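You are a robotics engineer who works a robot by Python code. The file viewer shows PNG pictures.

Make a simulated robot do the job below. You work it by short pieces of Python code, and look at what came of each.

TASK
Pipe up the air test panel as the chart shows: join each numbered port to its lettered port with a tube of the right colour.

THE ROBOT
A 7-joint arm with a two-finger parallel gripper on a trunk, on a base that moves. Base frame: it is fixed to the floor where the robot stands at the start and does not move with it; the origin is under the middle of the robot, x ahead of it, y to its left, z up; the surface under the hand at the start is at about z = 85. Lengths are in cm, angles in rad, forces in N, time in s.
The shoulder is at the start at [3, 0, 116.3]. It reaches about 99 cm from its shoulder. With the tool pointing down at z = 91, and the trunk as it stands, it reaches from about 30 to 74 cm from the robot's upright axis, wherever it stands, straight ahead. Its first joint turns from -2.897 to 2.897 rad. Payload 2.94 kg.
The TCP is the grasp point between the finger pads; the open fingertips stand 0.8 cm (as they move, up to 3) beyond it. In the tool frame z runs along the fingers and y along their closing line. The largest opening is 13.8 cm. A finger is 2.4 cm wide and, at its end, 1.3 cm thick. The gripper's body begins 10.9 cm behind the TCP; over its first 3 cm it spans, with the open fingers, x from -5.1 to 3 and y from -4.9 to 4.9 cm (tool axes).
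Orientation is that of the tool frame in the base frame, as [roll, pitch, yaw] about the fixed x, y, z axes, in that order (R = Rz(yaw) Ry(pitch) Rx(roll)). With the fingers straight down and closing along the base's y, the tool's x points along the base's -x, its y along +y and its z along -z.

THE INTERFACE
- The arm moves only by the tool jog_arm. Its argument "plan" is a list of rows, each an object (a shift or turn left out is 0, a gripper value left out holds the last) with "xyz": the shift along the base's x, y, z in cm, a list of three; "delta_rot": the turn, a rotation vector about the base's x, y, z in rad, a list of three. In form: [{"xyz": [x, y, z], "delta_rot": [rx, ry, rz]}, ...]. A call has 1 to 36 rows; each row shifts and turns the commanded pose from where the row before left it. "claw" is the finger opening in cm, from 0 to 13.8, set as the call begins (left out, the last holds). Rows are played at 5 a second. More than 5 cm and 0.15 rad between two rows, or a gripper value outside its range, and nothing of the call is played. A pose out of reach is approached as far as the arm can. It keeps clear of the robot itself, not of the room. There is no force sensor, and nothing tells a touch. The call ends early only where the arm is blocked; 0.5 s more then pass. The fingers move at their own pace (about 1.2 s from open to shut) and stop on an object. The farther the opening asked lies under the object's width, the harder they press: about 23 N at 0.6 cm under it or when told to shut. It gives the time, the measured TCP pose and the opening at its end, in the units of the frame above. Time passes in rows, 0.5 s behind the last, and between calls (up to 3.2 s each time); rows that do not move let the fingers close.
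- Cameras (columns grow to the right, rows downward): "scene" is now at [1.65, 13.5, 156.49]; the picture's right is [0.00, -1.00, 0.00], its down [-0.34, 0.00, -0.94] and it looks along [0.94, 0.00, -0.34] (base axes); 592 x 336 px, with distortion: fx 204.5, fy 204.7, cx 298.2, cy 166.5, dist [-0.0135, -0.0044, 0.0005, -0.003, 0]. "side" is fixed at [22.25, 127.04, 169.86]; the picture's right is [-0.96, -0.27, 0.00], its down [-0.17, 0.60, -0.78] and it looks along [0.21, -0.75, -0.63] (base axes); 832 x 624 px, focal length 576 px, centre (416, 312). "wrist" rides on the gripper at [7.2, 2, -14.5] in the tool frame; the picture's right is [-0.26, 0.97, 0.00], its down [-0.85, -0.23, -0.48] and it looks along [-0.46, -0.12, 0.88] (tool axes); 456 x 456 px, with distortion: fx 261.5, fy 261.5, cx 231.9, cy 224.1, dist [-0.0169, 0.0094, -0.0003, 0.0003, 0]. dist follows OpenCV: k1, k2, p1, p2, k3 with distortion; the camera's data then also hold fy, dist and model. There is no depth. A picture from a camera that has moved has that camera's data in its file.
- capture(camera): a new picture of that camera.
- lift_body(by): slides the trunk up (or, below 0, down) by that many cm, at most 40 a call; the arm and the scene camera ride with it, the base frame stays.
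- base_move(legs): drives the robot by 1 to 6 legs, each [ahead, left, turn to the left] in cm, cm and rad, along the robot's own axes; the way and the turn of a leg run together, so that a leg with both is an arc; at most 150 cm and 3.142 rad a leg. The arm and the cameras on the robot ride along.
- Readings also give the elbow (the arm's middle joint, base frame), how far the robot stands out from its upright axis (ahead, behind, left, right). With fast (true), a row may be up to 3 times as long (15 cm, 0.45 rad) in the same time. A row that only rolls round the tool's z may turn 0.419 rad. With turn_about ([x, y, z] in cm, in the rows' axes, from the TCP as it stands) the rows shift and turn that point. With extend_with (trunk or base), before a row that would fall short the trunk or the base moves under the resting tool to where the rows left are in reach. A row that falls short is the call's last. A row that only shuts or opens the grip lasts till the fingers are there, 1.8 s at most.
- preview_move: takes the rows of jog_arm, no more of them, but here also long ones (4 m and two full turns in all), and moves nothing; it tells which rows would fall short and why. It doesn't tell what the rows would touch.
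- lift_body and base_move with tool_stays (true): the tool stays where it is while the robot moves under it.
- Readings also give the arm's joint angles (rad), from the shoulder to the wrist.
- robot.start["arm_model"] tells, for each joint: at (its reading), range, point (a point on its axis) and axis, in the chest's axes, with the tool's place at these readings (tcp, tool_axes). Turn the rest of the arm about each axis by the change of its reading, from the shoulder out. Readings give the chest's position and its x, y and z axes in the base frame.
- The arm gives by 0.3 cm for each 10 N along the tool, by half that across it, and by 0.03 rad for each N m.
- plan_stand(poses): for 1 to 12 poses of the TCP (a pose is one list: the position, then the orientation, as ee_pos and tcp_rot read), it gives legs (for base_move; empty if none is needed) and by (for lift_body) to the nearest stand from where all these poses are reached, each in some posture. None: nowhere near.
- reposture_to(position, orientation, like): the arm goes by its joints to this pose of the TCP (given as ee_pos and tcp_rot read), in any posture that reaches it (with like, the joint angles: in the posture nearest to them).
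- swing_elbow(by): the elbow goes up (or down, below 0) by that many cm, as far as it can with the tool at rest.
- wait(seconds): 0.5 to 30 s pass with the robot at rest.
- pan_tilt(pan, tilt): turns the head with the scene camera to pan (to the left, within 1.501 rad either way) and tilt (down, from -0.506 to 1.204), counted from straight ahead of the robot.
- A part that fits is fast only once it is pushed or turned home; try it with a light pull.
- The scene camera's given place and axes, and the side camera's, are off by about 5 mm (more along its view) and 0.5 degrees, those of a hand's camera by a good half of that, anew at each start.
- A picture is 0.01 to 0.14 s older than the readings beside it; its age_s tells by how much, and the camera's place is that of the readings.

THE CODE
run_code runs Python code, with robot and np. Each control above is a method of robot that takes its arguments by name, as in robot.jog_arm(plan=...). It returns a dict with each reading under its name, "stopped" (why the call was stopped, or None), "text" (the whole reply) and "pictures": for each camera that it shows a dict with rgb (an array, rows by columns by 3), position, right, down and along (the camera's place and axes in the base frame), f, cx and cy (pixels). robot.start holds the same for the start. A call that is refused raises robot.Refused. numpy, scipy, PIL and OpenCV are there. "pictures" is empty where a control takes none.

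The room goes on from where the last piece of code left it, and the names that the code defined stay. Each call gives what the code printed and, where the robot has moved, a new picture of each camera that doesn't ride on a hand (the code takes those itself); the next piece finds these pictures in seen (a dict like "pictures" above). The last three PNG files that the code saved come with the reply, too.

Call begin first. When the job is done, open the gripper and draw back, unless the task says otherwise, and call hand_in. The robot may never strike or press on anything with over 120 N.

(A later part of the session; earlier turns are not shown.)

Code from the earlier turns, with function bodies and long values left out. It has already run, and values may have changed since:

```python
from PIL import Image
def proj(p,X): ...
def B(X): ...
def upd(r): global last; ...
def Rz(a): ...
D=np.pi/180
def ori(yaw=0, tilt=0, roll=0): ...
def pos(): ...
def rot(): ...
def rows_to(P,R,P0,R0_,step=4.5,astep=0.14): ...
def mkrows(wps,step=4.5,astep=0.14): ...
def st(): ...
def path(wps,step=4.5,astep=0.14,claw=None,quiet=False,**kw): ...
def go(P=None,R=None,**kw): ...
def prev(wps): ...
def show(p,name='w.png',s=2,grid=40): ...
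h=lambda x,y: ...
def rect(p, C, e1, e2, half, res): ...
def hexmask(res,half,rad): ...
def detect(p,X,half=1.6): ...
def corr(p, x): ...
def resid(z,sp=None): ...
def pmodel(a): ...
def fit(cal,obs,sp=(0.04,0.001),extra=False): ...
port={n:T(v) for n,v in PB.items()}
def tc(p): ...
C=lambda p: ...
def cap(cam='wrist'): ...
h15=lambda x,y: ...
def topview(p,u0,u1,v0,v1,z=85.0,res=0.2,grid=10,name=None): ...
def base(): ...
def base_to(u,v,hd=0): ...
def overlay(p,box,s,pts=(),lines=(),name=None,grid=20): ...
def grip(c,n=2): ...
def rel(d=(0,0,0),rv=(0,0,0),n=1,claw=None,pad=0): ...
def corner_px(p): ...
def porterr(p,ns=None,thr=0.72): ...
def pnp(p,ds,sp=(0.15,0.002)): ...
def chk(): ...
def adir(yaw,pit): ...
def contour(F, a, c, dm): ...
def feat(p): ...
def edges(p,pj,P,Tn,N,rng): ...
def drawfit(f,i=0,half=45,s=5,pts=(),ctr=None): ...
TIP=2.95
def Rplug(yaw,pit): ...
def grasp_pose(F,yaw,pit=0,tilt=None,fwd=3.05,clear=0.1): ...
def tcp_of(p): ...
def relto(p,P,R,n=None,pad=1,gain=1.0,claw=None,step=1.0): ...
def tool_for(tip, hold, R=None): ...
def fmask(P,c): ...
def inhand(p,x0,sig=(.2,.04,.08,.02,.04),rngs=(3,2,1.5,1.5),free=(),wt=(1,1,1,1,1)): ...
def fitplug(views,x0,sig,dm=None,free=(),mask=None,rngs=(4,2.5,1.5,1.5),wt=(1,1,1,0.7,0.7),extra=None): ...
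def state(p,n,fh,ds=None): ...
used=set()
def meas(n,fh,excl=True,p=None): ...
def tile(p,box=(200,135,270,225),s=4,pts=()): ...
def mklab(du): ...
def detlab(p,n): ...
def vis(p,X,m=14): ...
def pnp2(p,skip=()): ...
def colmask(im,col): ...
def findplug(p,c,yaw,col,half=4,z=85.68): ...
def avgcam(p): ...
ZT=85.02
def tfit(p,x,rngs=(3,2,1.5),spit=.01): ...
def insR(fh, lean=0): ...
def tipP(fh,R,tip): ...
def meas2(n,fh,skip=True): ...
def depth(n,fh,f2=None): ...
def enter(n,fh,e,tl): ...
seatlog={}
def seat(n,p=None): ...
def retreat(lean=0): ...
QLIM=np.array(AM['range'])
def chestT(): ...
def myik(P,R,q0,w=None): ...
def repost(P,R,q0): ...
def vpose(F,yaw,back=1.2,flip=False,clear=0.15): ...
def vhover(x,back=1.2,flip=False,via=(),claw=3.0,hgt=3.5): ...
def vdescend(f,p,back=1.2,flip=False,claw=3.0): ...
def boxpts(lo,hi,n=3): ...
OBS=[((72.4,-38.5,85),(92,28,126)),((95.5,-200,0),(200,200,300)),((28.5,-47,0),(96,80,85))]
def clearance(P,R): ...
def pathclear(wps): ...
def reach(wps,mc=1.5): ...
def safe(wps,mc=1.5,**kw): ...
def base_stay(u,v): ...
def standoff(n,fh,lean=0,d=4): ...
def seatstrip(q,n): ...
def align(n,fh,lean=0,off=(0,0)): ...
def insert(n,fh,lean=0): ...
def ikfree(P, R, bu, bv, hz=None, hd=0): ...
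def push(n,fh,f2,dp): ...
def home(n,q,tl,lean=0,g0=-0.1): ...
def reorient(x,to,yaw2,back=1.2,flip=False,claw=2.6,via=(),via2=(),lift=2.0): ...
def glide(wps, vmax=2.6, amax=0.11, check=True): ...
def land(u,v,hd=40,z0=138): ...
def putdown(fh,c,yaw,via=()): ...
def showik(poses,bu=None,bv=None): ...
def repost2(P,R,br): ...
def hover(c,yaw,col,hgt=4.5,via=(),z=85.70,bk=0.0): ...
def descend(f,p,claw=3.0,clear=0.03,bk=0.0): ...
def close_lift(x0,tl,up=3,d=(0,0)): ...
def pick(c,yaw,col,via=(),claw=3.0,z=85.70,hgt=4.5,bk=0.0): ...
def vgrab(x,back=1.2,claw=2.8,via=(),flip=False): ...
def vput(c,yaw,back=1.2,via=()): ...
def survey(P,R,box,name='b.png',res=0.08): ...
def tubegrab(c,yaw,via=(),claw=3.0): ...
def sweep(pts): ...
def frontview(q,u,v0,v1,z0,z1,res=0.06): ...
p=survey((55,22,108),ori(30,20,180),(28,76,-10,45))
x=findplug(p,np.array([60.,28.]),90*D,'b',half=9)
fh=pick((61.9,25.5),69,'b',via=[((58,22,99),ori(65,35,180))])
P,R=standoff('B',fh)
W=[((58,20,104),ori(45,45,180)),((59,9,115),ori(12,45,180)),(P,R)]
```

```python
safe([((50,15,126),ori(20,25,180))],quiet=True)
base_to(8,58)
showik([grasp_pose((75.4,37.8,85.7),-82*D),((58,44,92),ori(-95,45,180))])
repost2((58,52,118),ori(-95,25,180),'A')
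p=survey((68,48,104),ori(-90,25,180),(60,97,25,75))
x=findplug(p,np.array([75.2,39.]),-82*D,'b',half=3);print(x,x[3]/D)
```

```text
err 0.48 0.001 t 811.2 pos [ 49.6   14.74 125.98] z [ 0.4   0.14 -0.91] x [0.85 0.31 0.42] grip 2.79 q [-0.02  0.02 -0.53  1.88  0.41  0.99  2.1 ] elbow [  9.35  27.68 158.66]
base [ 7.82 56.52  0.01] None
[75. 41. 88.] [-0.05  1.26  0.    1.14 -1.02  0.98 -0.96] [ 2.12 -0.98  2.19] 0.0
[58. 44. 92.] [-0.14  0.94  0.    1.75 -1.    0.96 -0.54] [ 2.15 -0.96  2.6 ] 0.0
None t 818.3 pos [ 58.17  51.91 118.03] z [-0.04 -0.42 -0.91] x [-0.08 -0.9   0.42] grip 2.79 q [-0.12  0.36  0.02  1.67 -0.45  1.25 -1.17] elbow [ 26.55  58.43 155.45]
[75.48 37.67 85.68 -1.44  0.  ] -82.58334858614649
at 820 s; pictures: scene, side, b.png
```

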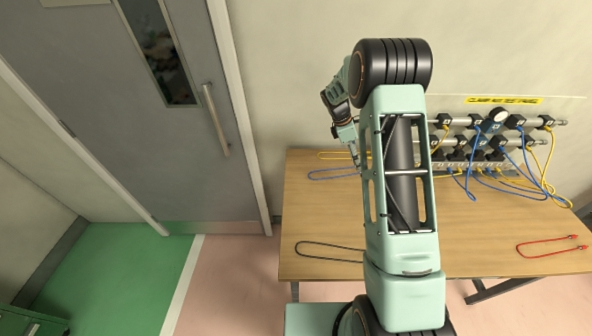

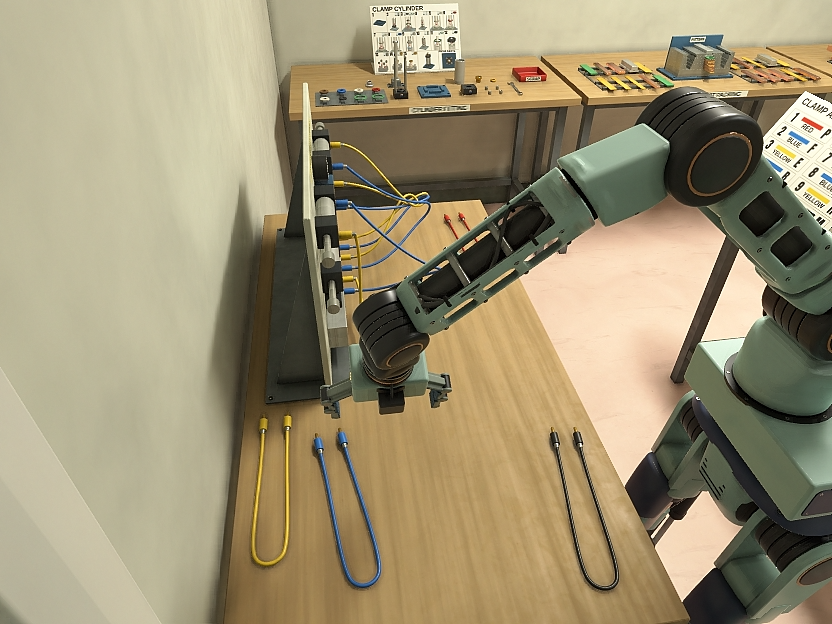

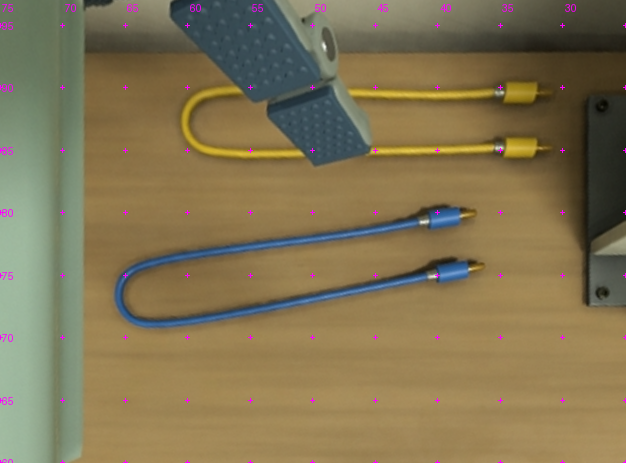

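```python
fh=pick((75.33,38.85),-82.5,'b',via=[((72,45,98),ori(-85,40,180))])
putdown(fh,(47,42),-95,via=[((66,42,93),ori(-90,45,180)),((48,43,93),ori(-95,45,180))])
p=survey((64,52,106),ori(-90,20,180),(35,97,25,78))
print(ikfree(np.array([87,55,88.]),ori(0,45,90),*base()[:2]))
```

```text
err 0.50 0.006 t 822.2 pos [74.69 40.84 92.8 ] z [ 0.09 -0.7  -0.7 ] x [ 0.1  -0.7   0.71] grip 5.54 q [-0.16  1.16 -0.19  1.2  -0.8   0.93 -1.07] elbow [ 45.03  61.49 133.87]
t 822.7 pos [74.7  40.86 92.8 ] z [ 0.09 -0.7  -0.71] x [ 0.1  -0.7   0.71] grip 5.54 q [-0.16  1.16 -0.19  1.2  -0.8   0.92 -1.07] elbow [ 44.84  61.38 133.87]
plug [75.33 37.88 85.7 ] -81.0 32.0
 in hand [ 3.14 -0.07 -2.27] yaw 0.2 25.0 z 87.97
grip 1.42 1.42 held [ 3.18 -0.01 -2.28] [ 1.95 -0.42] 29.0
err 0.49 0.007 t 836.8 pos [ 64.41  51.85 106.22] z [ 0.   -0.35 -0.94] x [ 0.   -0.94  0.35] grip 13.75 q [-0.08  0.62  0.01  1.6  -0.43  1.   -1.24] elbow [ 34.52  58.63 150.13]
(array([ 0.03,  1.16,  0.  ,  1.38,  3.04,  0.18, -1.49]), array([-0.1 , -0.18,  1.65]), 0.0)
at 838 s; pictures: scene, side, pick.png, b.png
```

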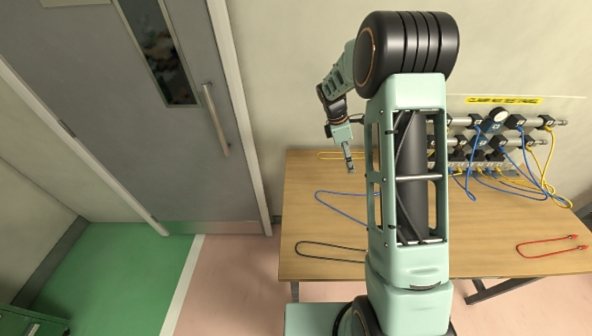

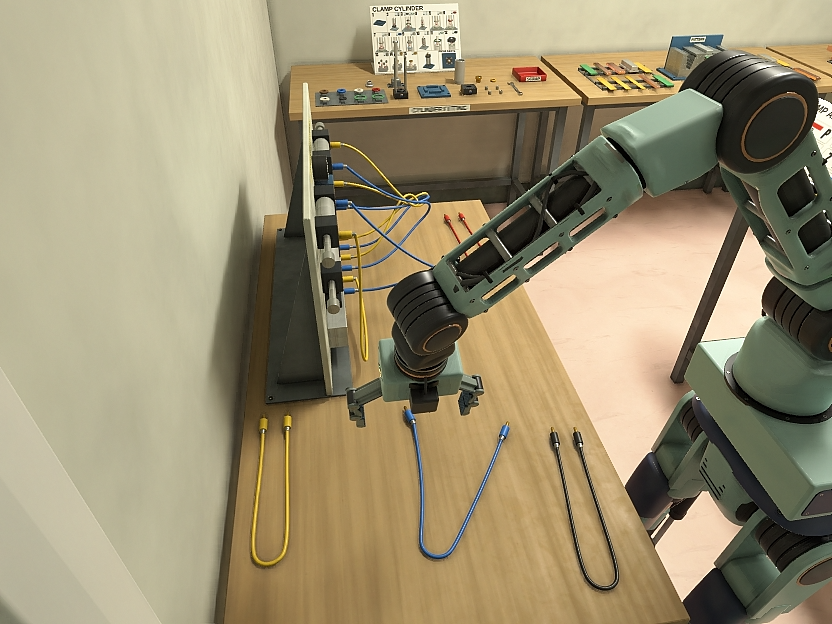

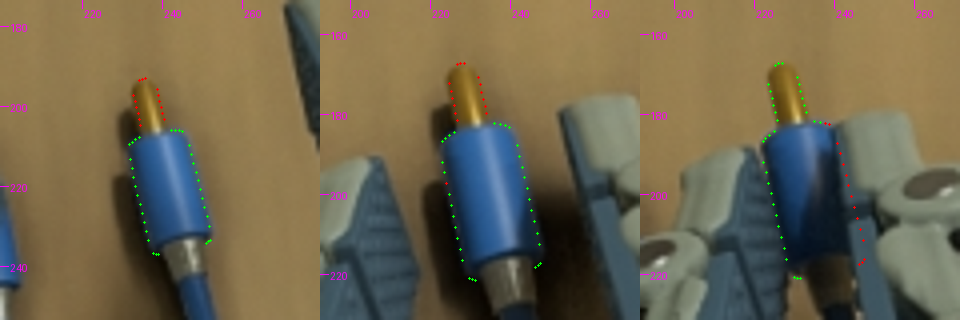

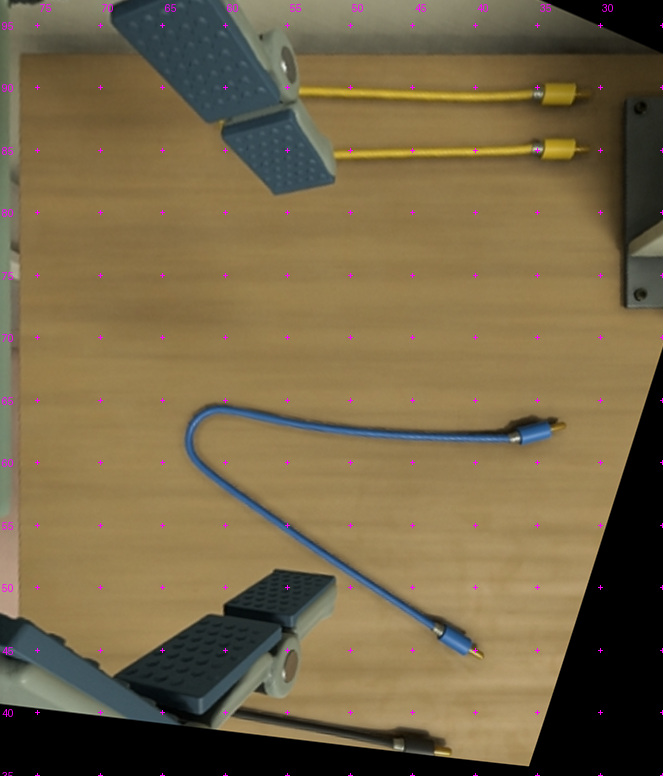

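```python
Rh=ori(0,25,0)
def cornerP(c,R,z=0.05):
    k=min(((x,(R@np.array([x,0,TIP]))[2]) for x in(-1.2,1.2)),key=lambda t:t[1])[0]
    return np.array([c[0],c[1],ZT+z])-R@np.array([k,0,TIP])
P=cornerP((86.3,41.5),Rh);print(P)
safe([((70,47,102),ori(-150,0,180)),((78,43,96),Rh),(P+[0,0,3],Rh)],claw=0.3)
p=avgcam(cap());tl=[np.array(overlay(p,(130,110,330,310),2,pts=[proj(p,B([86.3,41.5,85.05]))]))]
relto(p,P+[0,0,0.6],Rh);p=avgcam(cap());relto(p,P,Rh)
for u in (83,79,75.5):
    p=avgcam(cap());relto(p,cornerP((u,41.5),Rh),Rh,step=0.8)
tl.append(np.array(overlay(cap(),(130,110,330,310),2)));Image.fromarray(np.hstack(tl)).save('a.png')
rel((0,0,5),n=3)
safe([((70,47,102),ori(-150,0,180))],quiet=True)
p=survey((68,50,104),ori(-90,25,180),(55,97,25,78))
```

```text
[86.14 41.5  88.25]
err 0.39 0.012 t 841.4 pos [86.36 41.7  91.  ] z [ 0.41  0.   -0.91] x [-0.91 -0.   -0.41] grip 0.43 q [ 0.21  1.21 -0.06  0.94  0.26  0.58 -0.4 ] elbow [ 44.92  49.44 132.16]
at 853 s; pictures: scene, side, a.png, b.png
```

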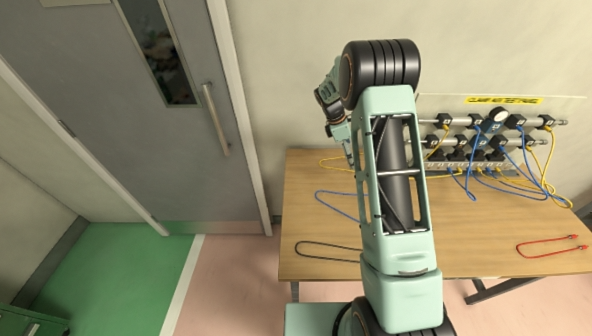

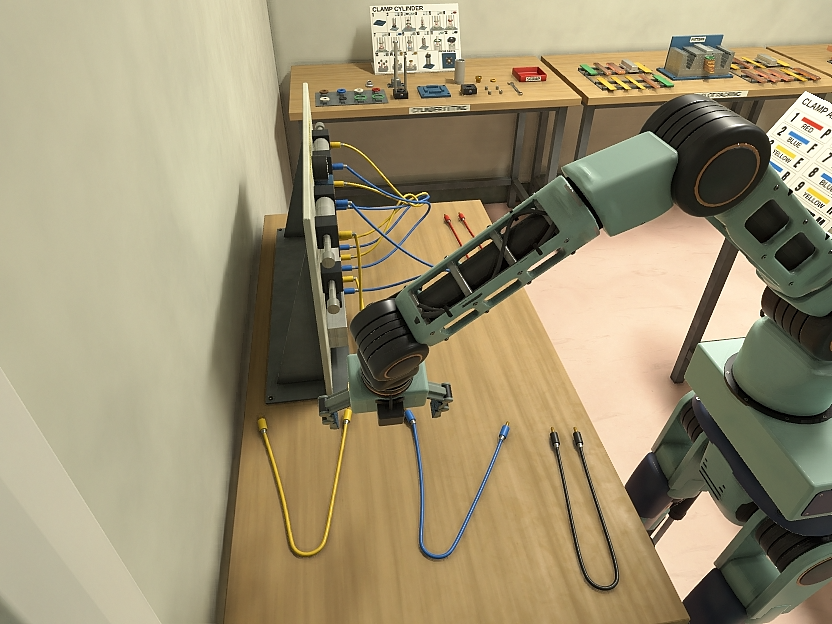

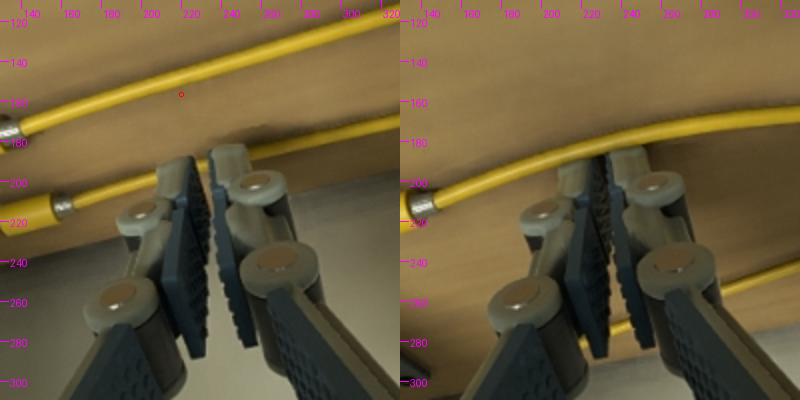

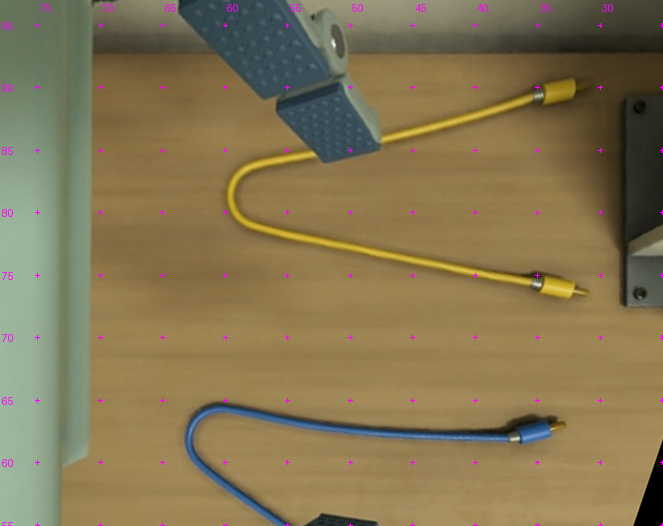

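```python
r=upd(robot.base_move(legs=[[2.5,0,0]]));print(base())
fh=pick((74.0,33.5),-103,'y',via=[((73,42,98),ori(-100,40,180))])
glide([((70,44,104),ori(-115,45,180)),((62,48,118),ori(-150,40,180))],vmax=2.0,amax=0.08)
W=[((55,52,130),ori(160,30,180)),((52,50,138),ori(100,35,180))]
glide(W,vmax=1.5,amax=0.08)
```

```text
[ 9.09 56.64  0.01]
t 858.0 pos [74.35 35.31 92.53] z [-0.16 -0.69 -0.71] x [-0.16 -0.69  0.71] grip 5.46 q [-0.05  1.33 -0.22  0.84 -0.59  1.23 -1.09] elbow [ 47.59  57.51 128.12]
Traceback (most recent call last):
  File "code105", line 3, in <module>
    fh=pick((74.0,33.5),-103,'y',via=[((73,42,98),ori(-100,40,180))])
  File "code87", line 34, in pick
    f,p=hover(c,yaw,col,via=via,z=z,hgt=hgt,bk=bk);x0,tl=descend(f,p,claw=claw,bk=bk);return close_lift(x0,tl,d=(-3*bk,0))
        ~~~~~^^^^^^^^^^^^^^^^^^^^^^^^^^^^^^^^^^^^^
  File "code87", line 9, in hover
    if x is None: show(p,s=1.5);raise Exception('no plug')
                                ^^^^^^^^^^^^^^^^^^^^^^^^^^
Exception: no plug
at 858 s; pictures: scene, side, w.png
```

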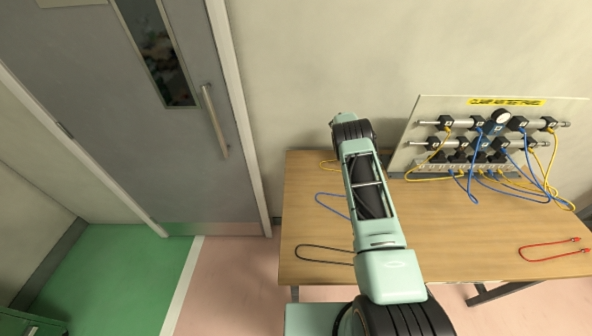

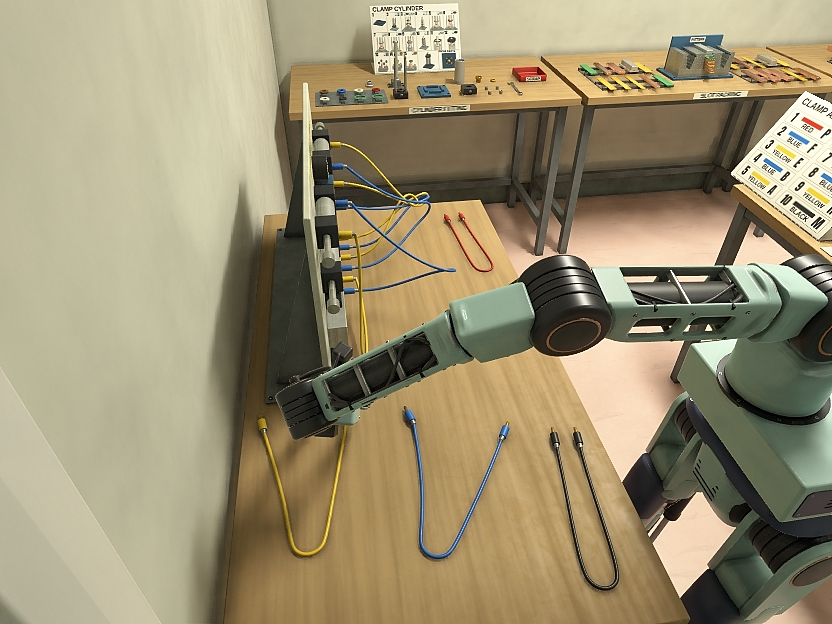

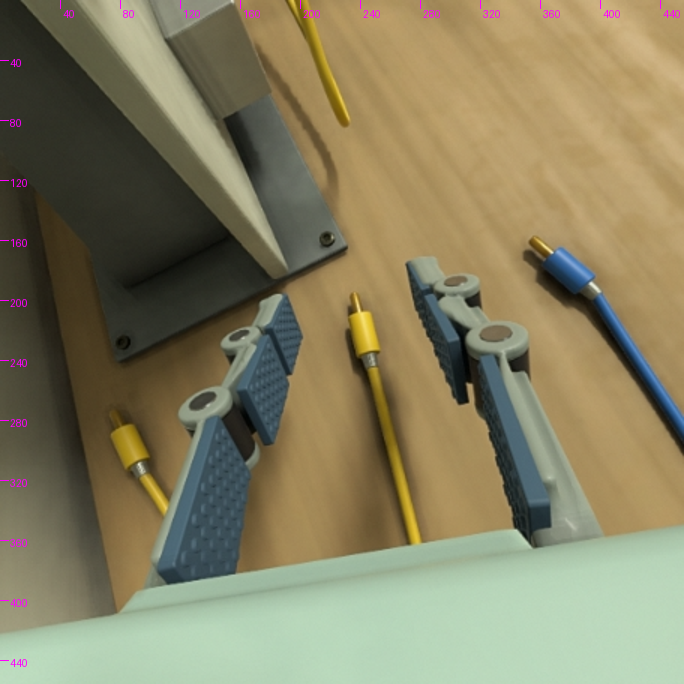

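```python
import inspect
print(pos(), base())
p=cap(); show(p,'w.png',2)
q=cap('scene'); show(q,'s.png',2)
```

```text
[74.35 35.31 92.53] [ 9.09 56.64  0.01]
at 858 s; pictures: w.png, s.png
```

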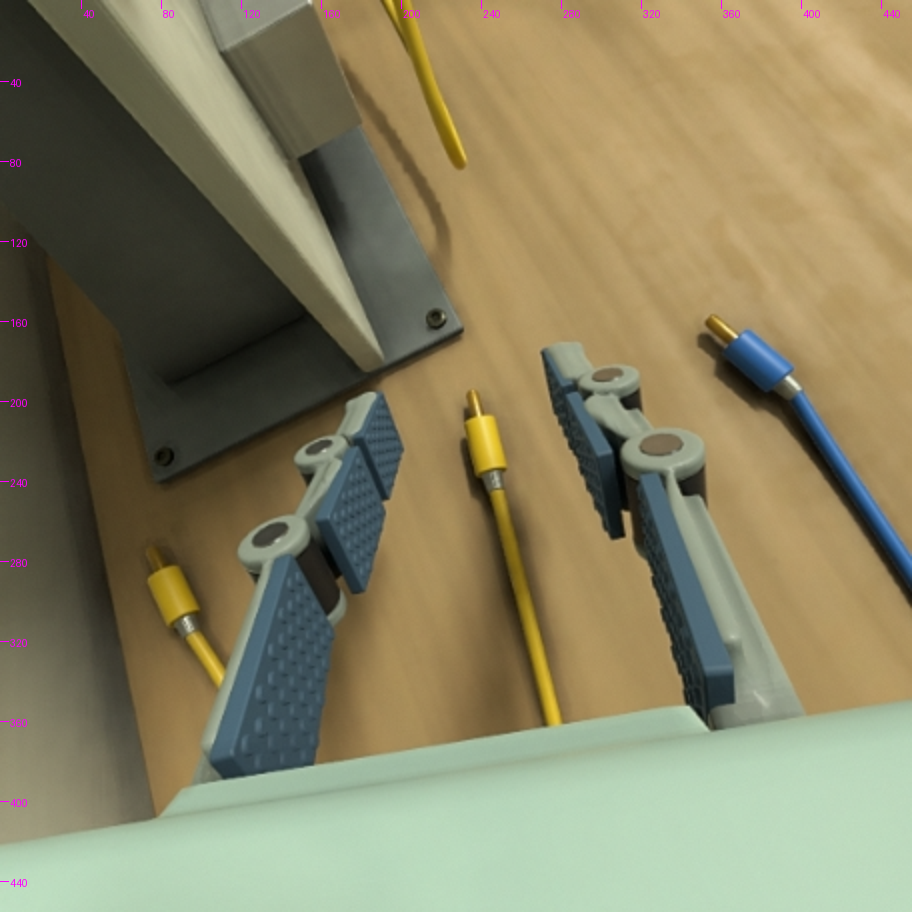

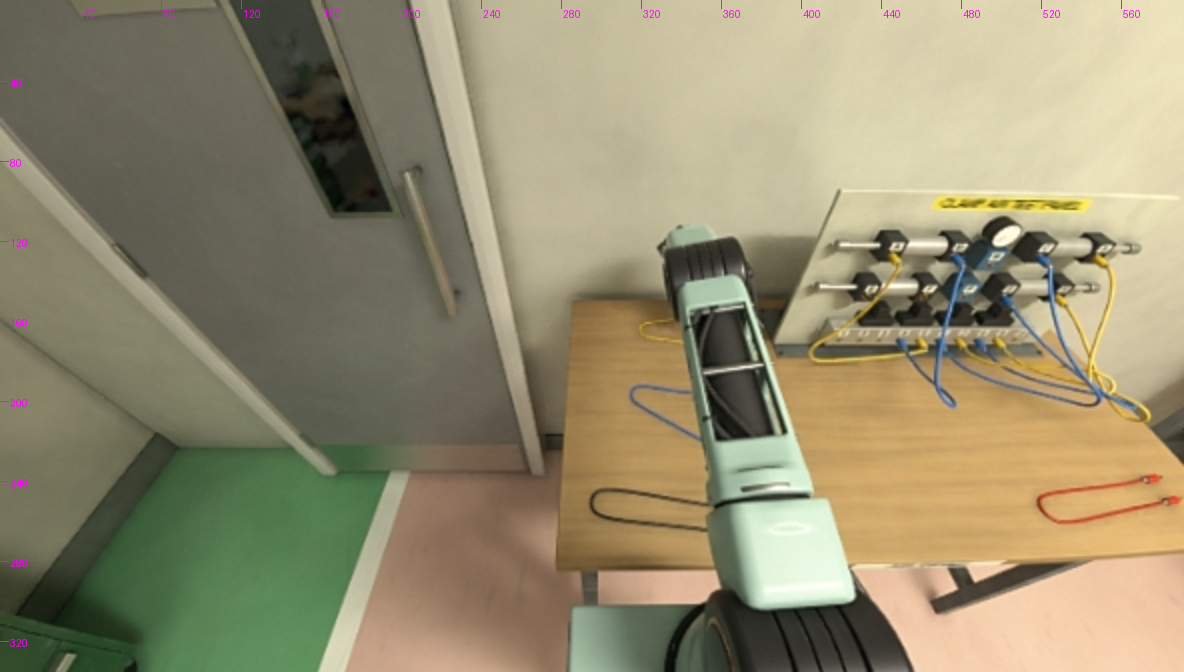

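```python
p=avgcam(cap()); f=tfit(p,[73.7,32.3,85.7,-103*D,0],rngs=(4,3,2,1.5)); print(f['F'],f['x'][3]/D,f['inl'])
Image.fromarray(drawfit(f,half=40,s=6)).save('a.png')
```

```text
[73.87 32.42 85.7 ] -101.58310654124051 32.0
at 858 s; pictures: a.png
```

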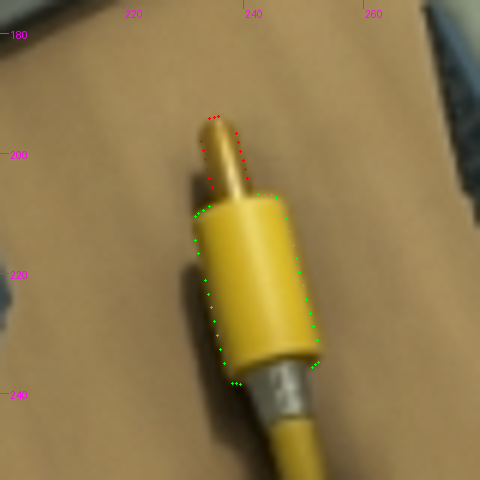

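```python
x0,tl=descend(f,p); fh=close_lift(x0,tl)
```

```text
in hand [ 3.1  -0.04 -2.29] yaw 0.0 32.0 z 87.99
grip 1.39 1.39 held [ 3.07 -0.05 -2.31] [ 1.66 -0.82] 25.0
at 864 s; pictures: scene, side, pick.png
```

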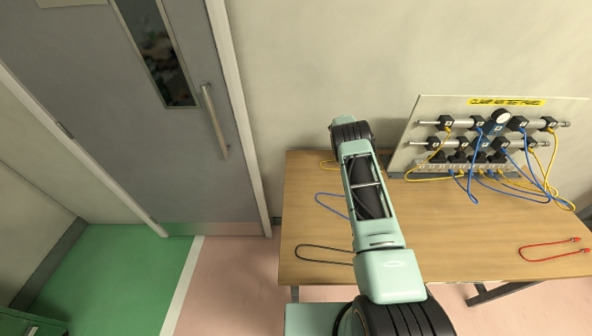

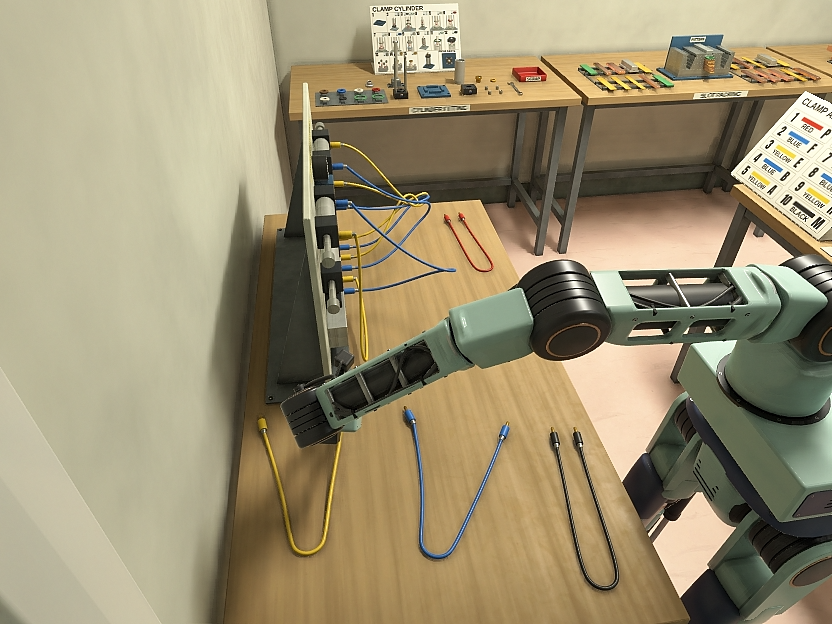

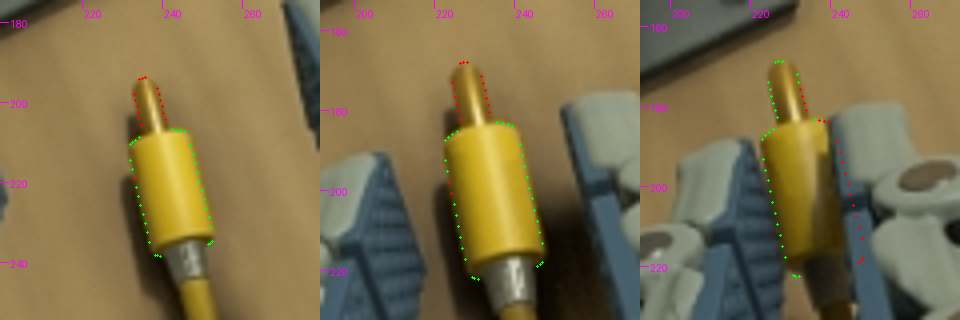

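```python
glide([((70,44,104),ori(-115,45,180)),((62,48,118),ori(-150,40,180))],vmax=1.6,amax=0.08)
show(cap(),'w.png',1.5)
```

```text
n 27 err 0.19 t 869.3 pos [ 61.97  48.01 118.19] z [-0.56 -0.32 -0.76] x [-0.66 -0.38  0.65] grip 1.39 q [-0.1   0.9  -0.24  0.89 -0.22  1.96 -0.65] elbow [ 42.21  59.15 142.36]
at 869 s; pictures: scene, side, w.png
```

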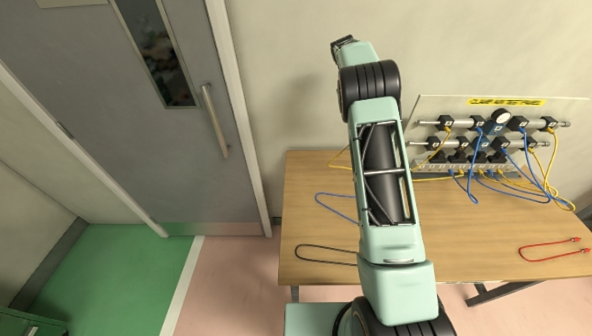

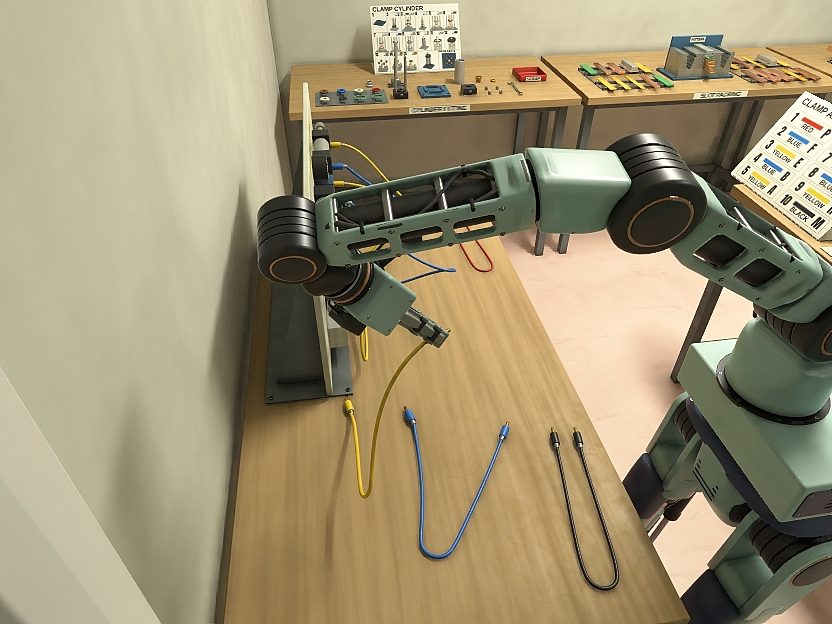

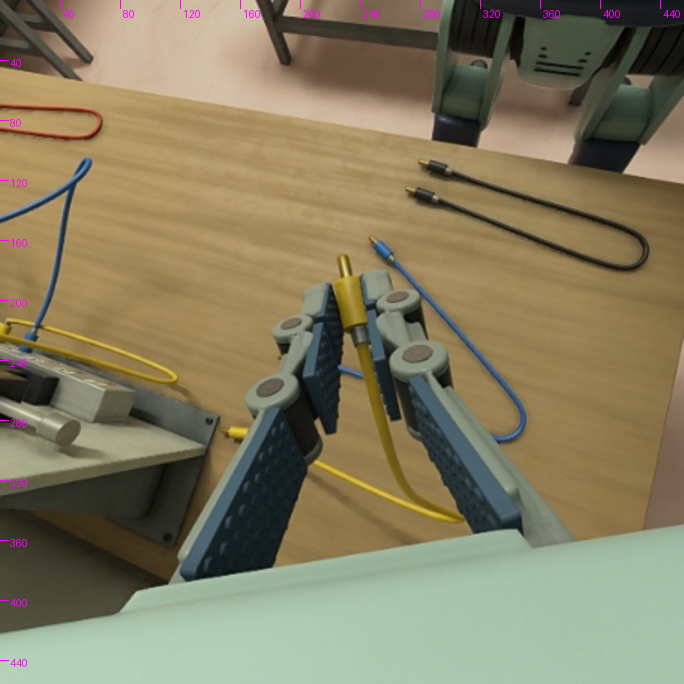

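```python
w=[((61,47,132),ori(170,30,180)),((55,48,139),ori(110,35,180))]
showik(w)
glide(w,vmax=1.6,amax=0.08)
```

```text
[ 61.  47. 132.] [ 0.19  1.    0.    0.19 -0.01  2.47 -0.02] [ 3.13 -2.47  3.12] 0.1
[ 55.  48. 139.] [0.45 0.47 0.   0.97 0.49 2.11 0.94] [-2.66 -2.11 -2.2 ] 0.0
would fall short: row 1, 2, 3, 4, 5 (row 1: joint 6 at its end (1 is at the shoulder); short by 4.6 cm and 0.244 rad; no clear posture reaches the last pose from here; it does with the base 10.0 cm ahead and 0.0 to the left; it does with the tool turned by [0.244, 0.017, -0.105] rad about the base axes; with extend_with the robot looks for a place from which the rows are in reach)
Traceback (most recent call last):
  File "code110", line 3, in <module>
    glide(w,vmax=1.6,amax=0.08)
    ~~~~~^^^^^^^^^^^^^^^^^^^^^^
  File "code82", line 4, in glide
    if check: assert reach(wps)
                     ~~~~~^^^^^
AssertionError
at 870 s; pictures: scene, side
```

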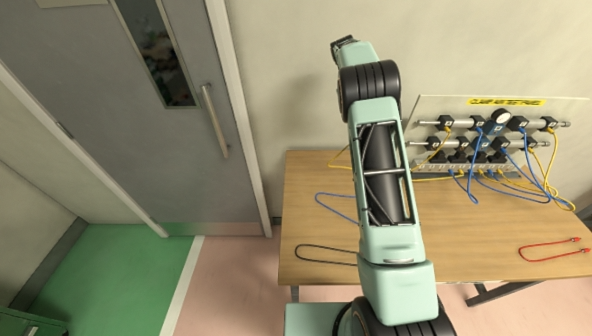

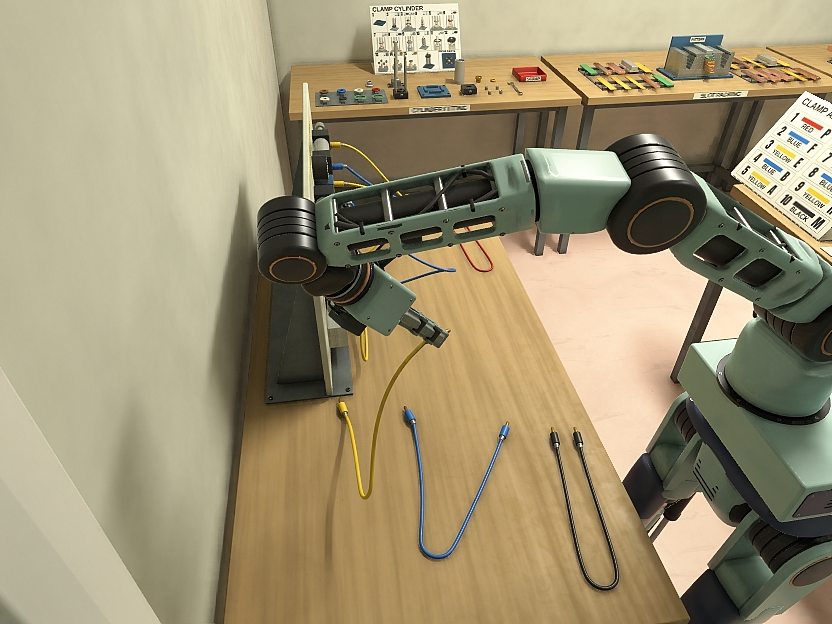

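```python
print(QLIM.T)
w=[((59,48,126),ori(175,18,180)),((56,48,134),ori(140,15,180)),((54,48,139),ori(95,25,180))]
showik(w)
glide(w,vmax=1.6,amax=0.08)
```

```text
[[-2.86 -1.47 -2.57  0.03 -2.86 -2.01 -3.  ]
 [ 2.86  2.06  2.57  2.57  2.86  2.01  3.  ]]
[ 59.  48. 126.] [ 0.17  0.52  0.    1.16 -0.03  1.78 -0.08] [ 3.12 -1.78  3.06] 0.0
[ 56.  48. 134.] [0.26 0.37 0.   1.15 0.11 1.86 0.46] [-3.03 -1.86 -2.68] 0.0
[ 54.  48. 139.] [0.44 0.27 0.   1.19 0.39 1.88 1.13] [-2.75 -1.88 -2.01] 0.0
n 33 err 0.16 t 877.1 pos [ 53.87  48.02 139.08] z [-0.04  0.42 -0.91] x [-0.07  0.91  0.42] grip 1.39 q [ 0.06  0.29 -0.53  1.2   0.52  1.93  1.03] elbow [ 25.27  54.43 156.18]
at 877 s; pictures: scene, side
```

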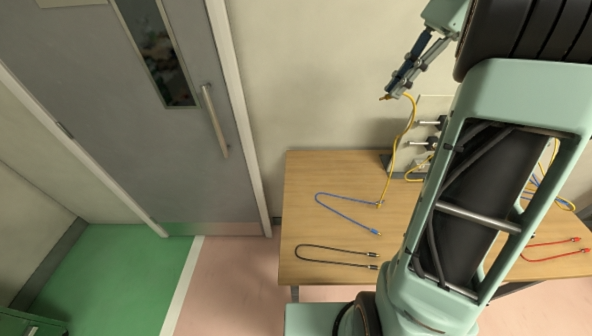

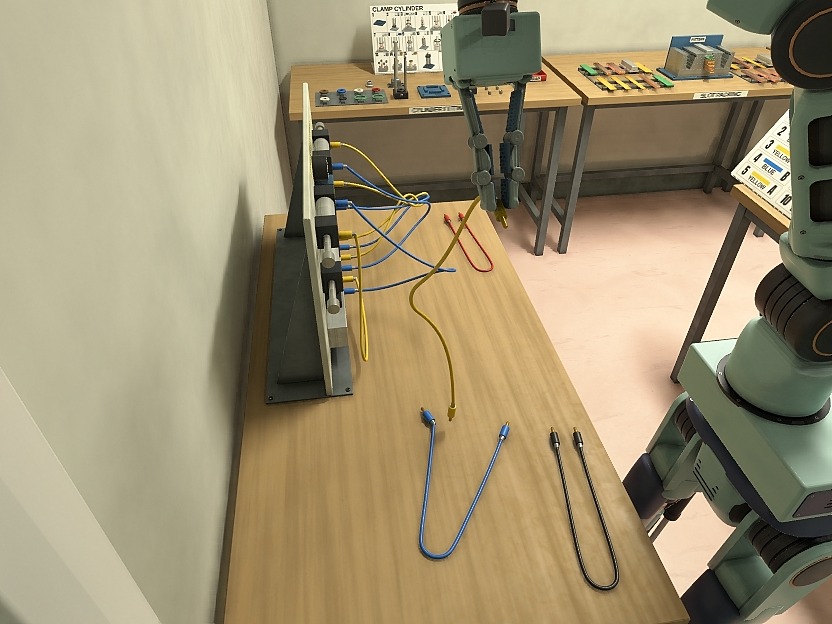

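```python
for bv in (40,34,25,15,5):
    print('bv',bv)
    showik([((57,33,138),ori(40,45,180)),((59,24,122),ori(25,45,180)),standoff(3,fh,45,8),standoff(3,fh,45,-1.5),standoff('E',fh,-20,4),((62,30,88),ori(70,45,180))],bu=2,bv=bv)
q=cap('side'); show(q,'s.png',1.5)
```

```text
bv 40
Traceback (most recent call last):
  File "code112", line 3, in <module>
    showik([((57,33,138),ori(40,45,180)),((59,24,122),ori(25,45,180)),standoff(3,fh,45,8),standoff(3,fh,45,-1.5),standoff('E',fh,-20,4),((62,30,88),ori(70,45,180))],bu=2,bv=bv)
                                                                      ~~~~~~~~^^^^^^^^^^^
  File "code63", line 7, in standoff
    R=insR(fh,lean);return tipP(fh,R,port[n]-[d,0,0]),R
                                     ~~~~^^^
KeyError: 3
at 877 s; pictures: none, as the robot has not moved
```

```python
print(list(port.keys()),used,seatlog)
for bv in (40,30,20,10):
    print('bv',bv)
    showik([((57,33,138),ori(40,45,180)),((59,24,122),ori(25,45,180)),standoff('3',fh,45,8),standoff('3',fh,45,-1.5),standoff('E',fh,-20,4),((62,30,88),ori(70,45,180))],bu=2,bv=bv)
```

```text
['1', '2', '3', '4', '5', '6', '7', '8', '9', '10', 'A', 'B', 'C', 'D', 'E', 'F', 'G', 'H', 'P', 'M'] {'5', '8', 'G', '6', '7', 'H', 'D', 'C', 'A', '4', 'B', '9'} {'H': np.float64(0.07477750771349179), '8': np.float64(0.012472783152148281), 'G': np.float64(-0.031008567511989327), '7': np.float64(0.06377341086373178), 'D': np.float64(0.05359129729542644), '6': np.float64(-0.03562863905698066), 'C': np.float64(-0.03692008493379717), '5': np.float64(-0.06643958088348256), 'A': np.float64(0.0481200203860368), '4': np.float64(-0.020507896866874376), 'B': np.float64(-0.05037358138815762)}
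bv 40
[ 57.  33. 138.] [0.48 0.1  0.   1.6  0.77 1.21 1.77] [-2.37 -1.21 -1.38] 0.0
[ 59.  24. 122.] [0.58 0.25 0.   1.87 0.98 0.81 1.49] [-2.16 -0.81 -1.65] 0.0
[60.  8. 93.] [ 0.47  0.98  0.    2.03 -2.99  0.94 -0.96] [ 0.16 -0.94  2.18] 0.0
[70.  8. 93.] [ 0.38  1.06  0.    1.72 -2.83  0.73 -1.06] [ 0.31 -0.73  2.09] 0.0
[ 64.  15. 106.] [0.67 0.67 0.   1.76 1.41 0.68 1.49] [-1.74 -0.68 -1.65] 0.0
[62. 30. 88.] [0.51 1.17 0.   1.35 0.95 1.04 0.73] [-2.2  -1.04 -2.41] 0.0
bv 30
[ 57.  33. 138.] [ 0.25 -0.    0.    1.71  0.73  1.04  1.94] [-2.41 -1.04 -1.2 ] 0.0
[ 59.  24. 122.] [0.37 0.14 0.   2.03 1.02 0.64 1.59] [-2.12 -0.64 -1.55] 0.0
[60.  8. 93.] [ 0.23  0.96  0.    2.13 -2.74  1.03 -0.95] [ 0.4  -1.03  2.19] 0.0
[70.  8. 93.] [ 0.18  1.03  0.    1.83 -2.61  0.82 -1.1 ] [ 0.53 -0.82  2.04] 0.0
[ 64.  15. 106.] [0.49 0.57 0.   1.97 1.69 0.57 1.32] [-1.45 -0.57 -1.82] 0.0
[62. 30. 88.] [0.34 1.1  0.   1.54 1.12 0.9  0.67] [-2.02 -0.9  -2.47] 0.0
bv 20
[ 57.  33. 138.] [-0.02 -0.04  0.    1.75  0.62  0.87  2.19] [-2.52 -0.87 -0.95] 0.0
[ 59.  24. 122.] [0.11 0.07 0.   2.1  1.   0.45 1.78] [-2.14 -0.45 -1.36] 0.0
[60.  8. 93.] [-0.05  0.96  0.    2.16 -2.47  1.06 -0.95] [ 0.67 -1.06  2.19] 0.0
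[70.  8. 93.] [-0.04  1.03  0.    1.85 -2.36  0.87 -1.15] [ 0.78 -0.87  2.  ] 0.0
[ 64.  15. 106.] [0.28 0.5  0.   2.11 2.04 0.47 1.12] [-1.1  -0.47 -2.02] 0.0
[62. 30. 88.] [0.16 1.06 0.   1.64 1.32 0.8  0.62] [-1.83 -0.8  -2.52] 0.0
bv 10
[ 57.  33. 138.] [-0.28  0.01  0.    1.7   0.44  0.74  2.5 ] [-2.7  -0.74 -0.64] 0.0
[ 59.  24. 122.] [-0.16  0.08  0.    2.1   0.78  0.28  2.18] [-2.36 -0.28 -0.96] 0.0
[60.  8. 93.] [-0.32  0.97  0.    2.1  -2.17  1.03 -1.  ] [ 0.97 -1.03  2.14] 0.0
[70.  8. 93.] [-0.26  1.04  0.    1.8  -2.1   0.9  -1.23] [ 1.04 -0.9   1.91] 0.0
[ 64.  15. 106.] [0.03 0.48 0.   2.16 2.46 0.4  0.89] [-0.68 -0.4  -2.25] 0.0
[62. 30. 88.] [-0.04  1.05  0.    1.67  1.5   0.72  0.62] [-1.64 -0.72 -2.52] 0.0
at 877 s; pictures: none, as the robot has not moved
```

```python
print(OBS)
glide([((54,48,140),ori(60,40,180))],vmax=1.6,amax=0.08)
base_stay(2,38)
```

```text
[((72.4, -38.5, 85), (92, 28, 126)), ((95.5, -200, 0), (200, 200, 300)), ((28.5, -47, 0), (96, 80, 85))]
n 15 err 0.18 t 884.2 pos [ 54.02  48.07 139.83] z [ 0.32  0.56 -0.77] x [0.38 0.66 0.64] grip 1.39 q [ 0.07  0.08 -0.6   1.54  0.73  1.64  1.44] elbow [ 17.52  54.41 158.63]
base [ 1.63 38.55  0.  ] None
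t 888.9 pos [ 53.75  48.52 139.89] z [ 0.32  0.56 -0.76] x [0.38 0.66 0.65] grip 1.39 q [-0.19  0.07 -0.34  1.55  0.69  1.31  1.83] elbow [ 10.13  38.49 158.37]
at 889 s; pictures: scene, side
```

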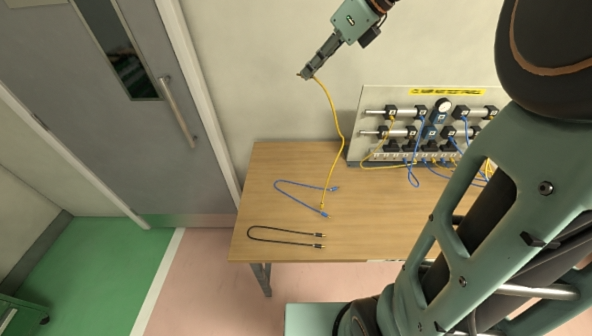

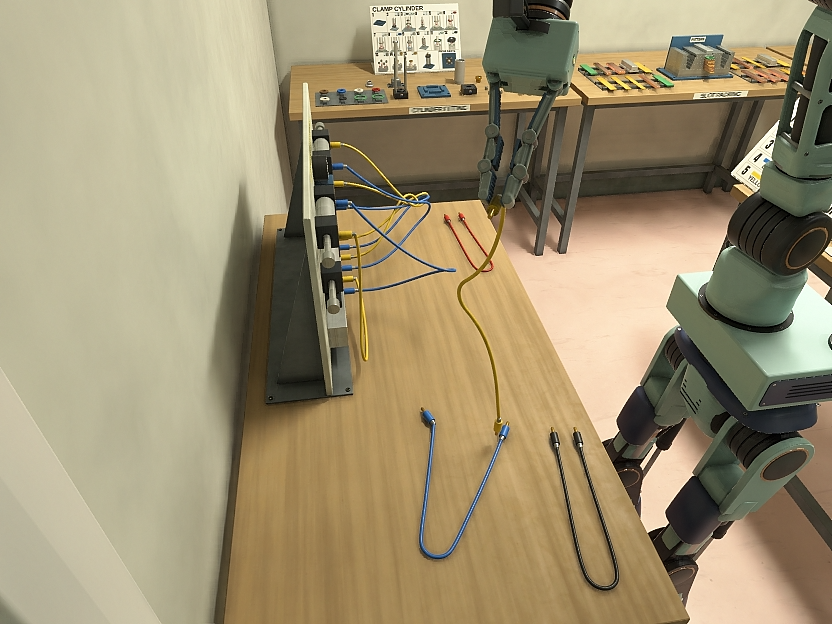

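```python
glide([((57,31,140),ori(40,45,180))],vmax=1.5,amax=0.08);upd(robot.wait(seconds=1.5))
safe([((58,31,131),ori(40,45,180))],step=0.4,quiet=True)
q=cap('scene'); Image.fromarray(q['rgb'][60:280,220:520]).resize((1200,880),Image.BICUBIC).save('s.png')
```

```text
n 18 err 0.11 t 893.6 pos [ 57.11  30.99 139.98] z [ 0.54  0.46 -0.71] x [0.54 0.46 0.7 ] grip 1.39 q [ 0.04  0.13 -0.5   1.52  0.83  1.3   1.77] elbow [ 12.23  36.51 158.17]
at 900 s; pictures: scene, side, s.png
```

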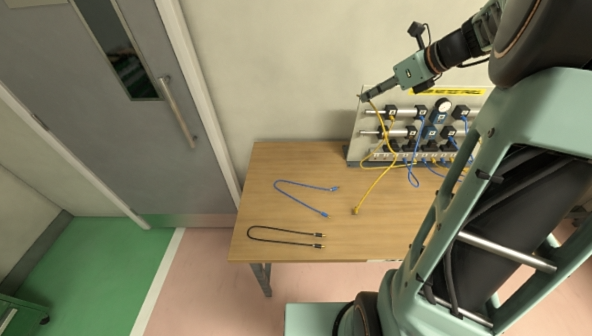

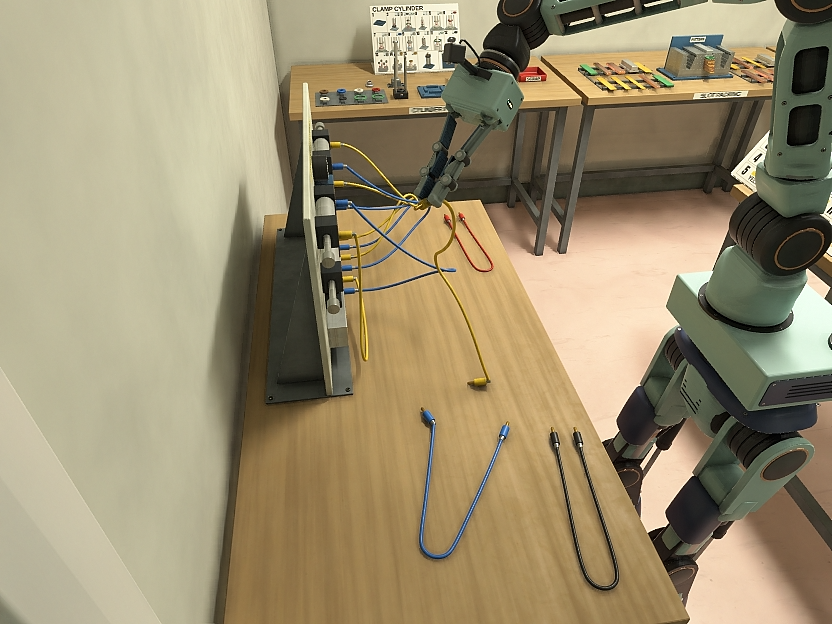

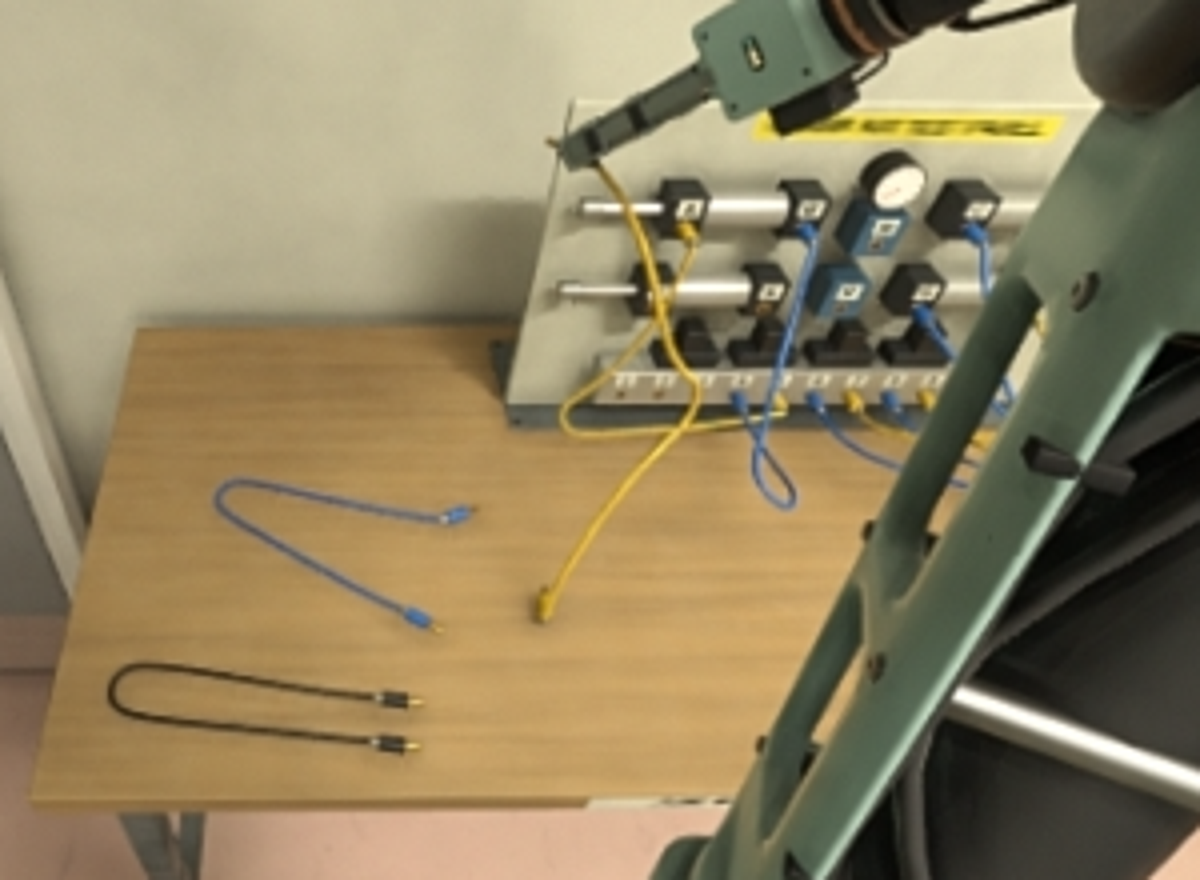

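```python
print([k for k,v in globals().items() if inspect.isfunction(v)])
safe([((59,30,122),ori(15,45,180))],step=0.8,astep=0.05,quiet=True)
q=cap('scene'); Image.fromarray(q['rgb'][60:280,220:520]).resize((1200,880),Image.BICUBIC).save('s.png')
```

```text
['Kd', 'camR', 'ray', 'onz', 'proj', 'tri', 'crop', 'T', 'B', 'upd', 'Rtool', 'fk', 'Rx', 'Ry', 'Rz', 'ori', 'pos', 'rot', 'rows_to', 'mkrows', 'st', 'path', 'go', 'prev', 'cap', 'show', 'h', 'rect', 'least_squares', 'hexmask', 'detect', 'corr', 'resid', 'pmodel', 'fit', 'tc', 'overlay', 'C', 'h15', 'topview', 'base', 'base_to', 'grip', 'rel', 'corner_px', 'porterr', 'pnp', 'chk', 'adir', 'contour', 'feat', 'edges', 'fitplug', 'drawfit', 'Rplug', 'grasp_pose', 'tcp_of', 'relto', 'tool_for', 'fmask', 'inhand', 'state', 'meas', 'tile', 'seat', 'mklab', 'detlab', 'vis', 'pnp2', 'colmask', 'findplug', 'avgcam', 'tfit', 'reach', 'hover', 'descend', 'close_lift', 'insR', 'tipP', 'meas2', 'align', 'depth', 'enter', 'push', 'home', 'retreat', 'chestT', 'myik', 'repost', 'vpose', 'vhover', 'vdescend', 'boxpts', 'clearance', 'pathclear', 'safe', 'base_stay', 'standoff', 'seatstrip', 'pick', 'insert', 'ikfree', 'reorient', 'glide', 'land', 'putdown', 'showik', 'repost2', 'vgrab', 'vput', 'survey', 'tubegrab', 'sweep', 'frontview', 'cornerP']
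at 907 s; pictures: scene, side, s.png
```

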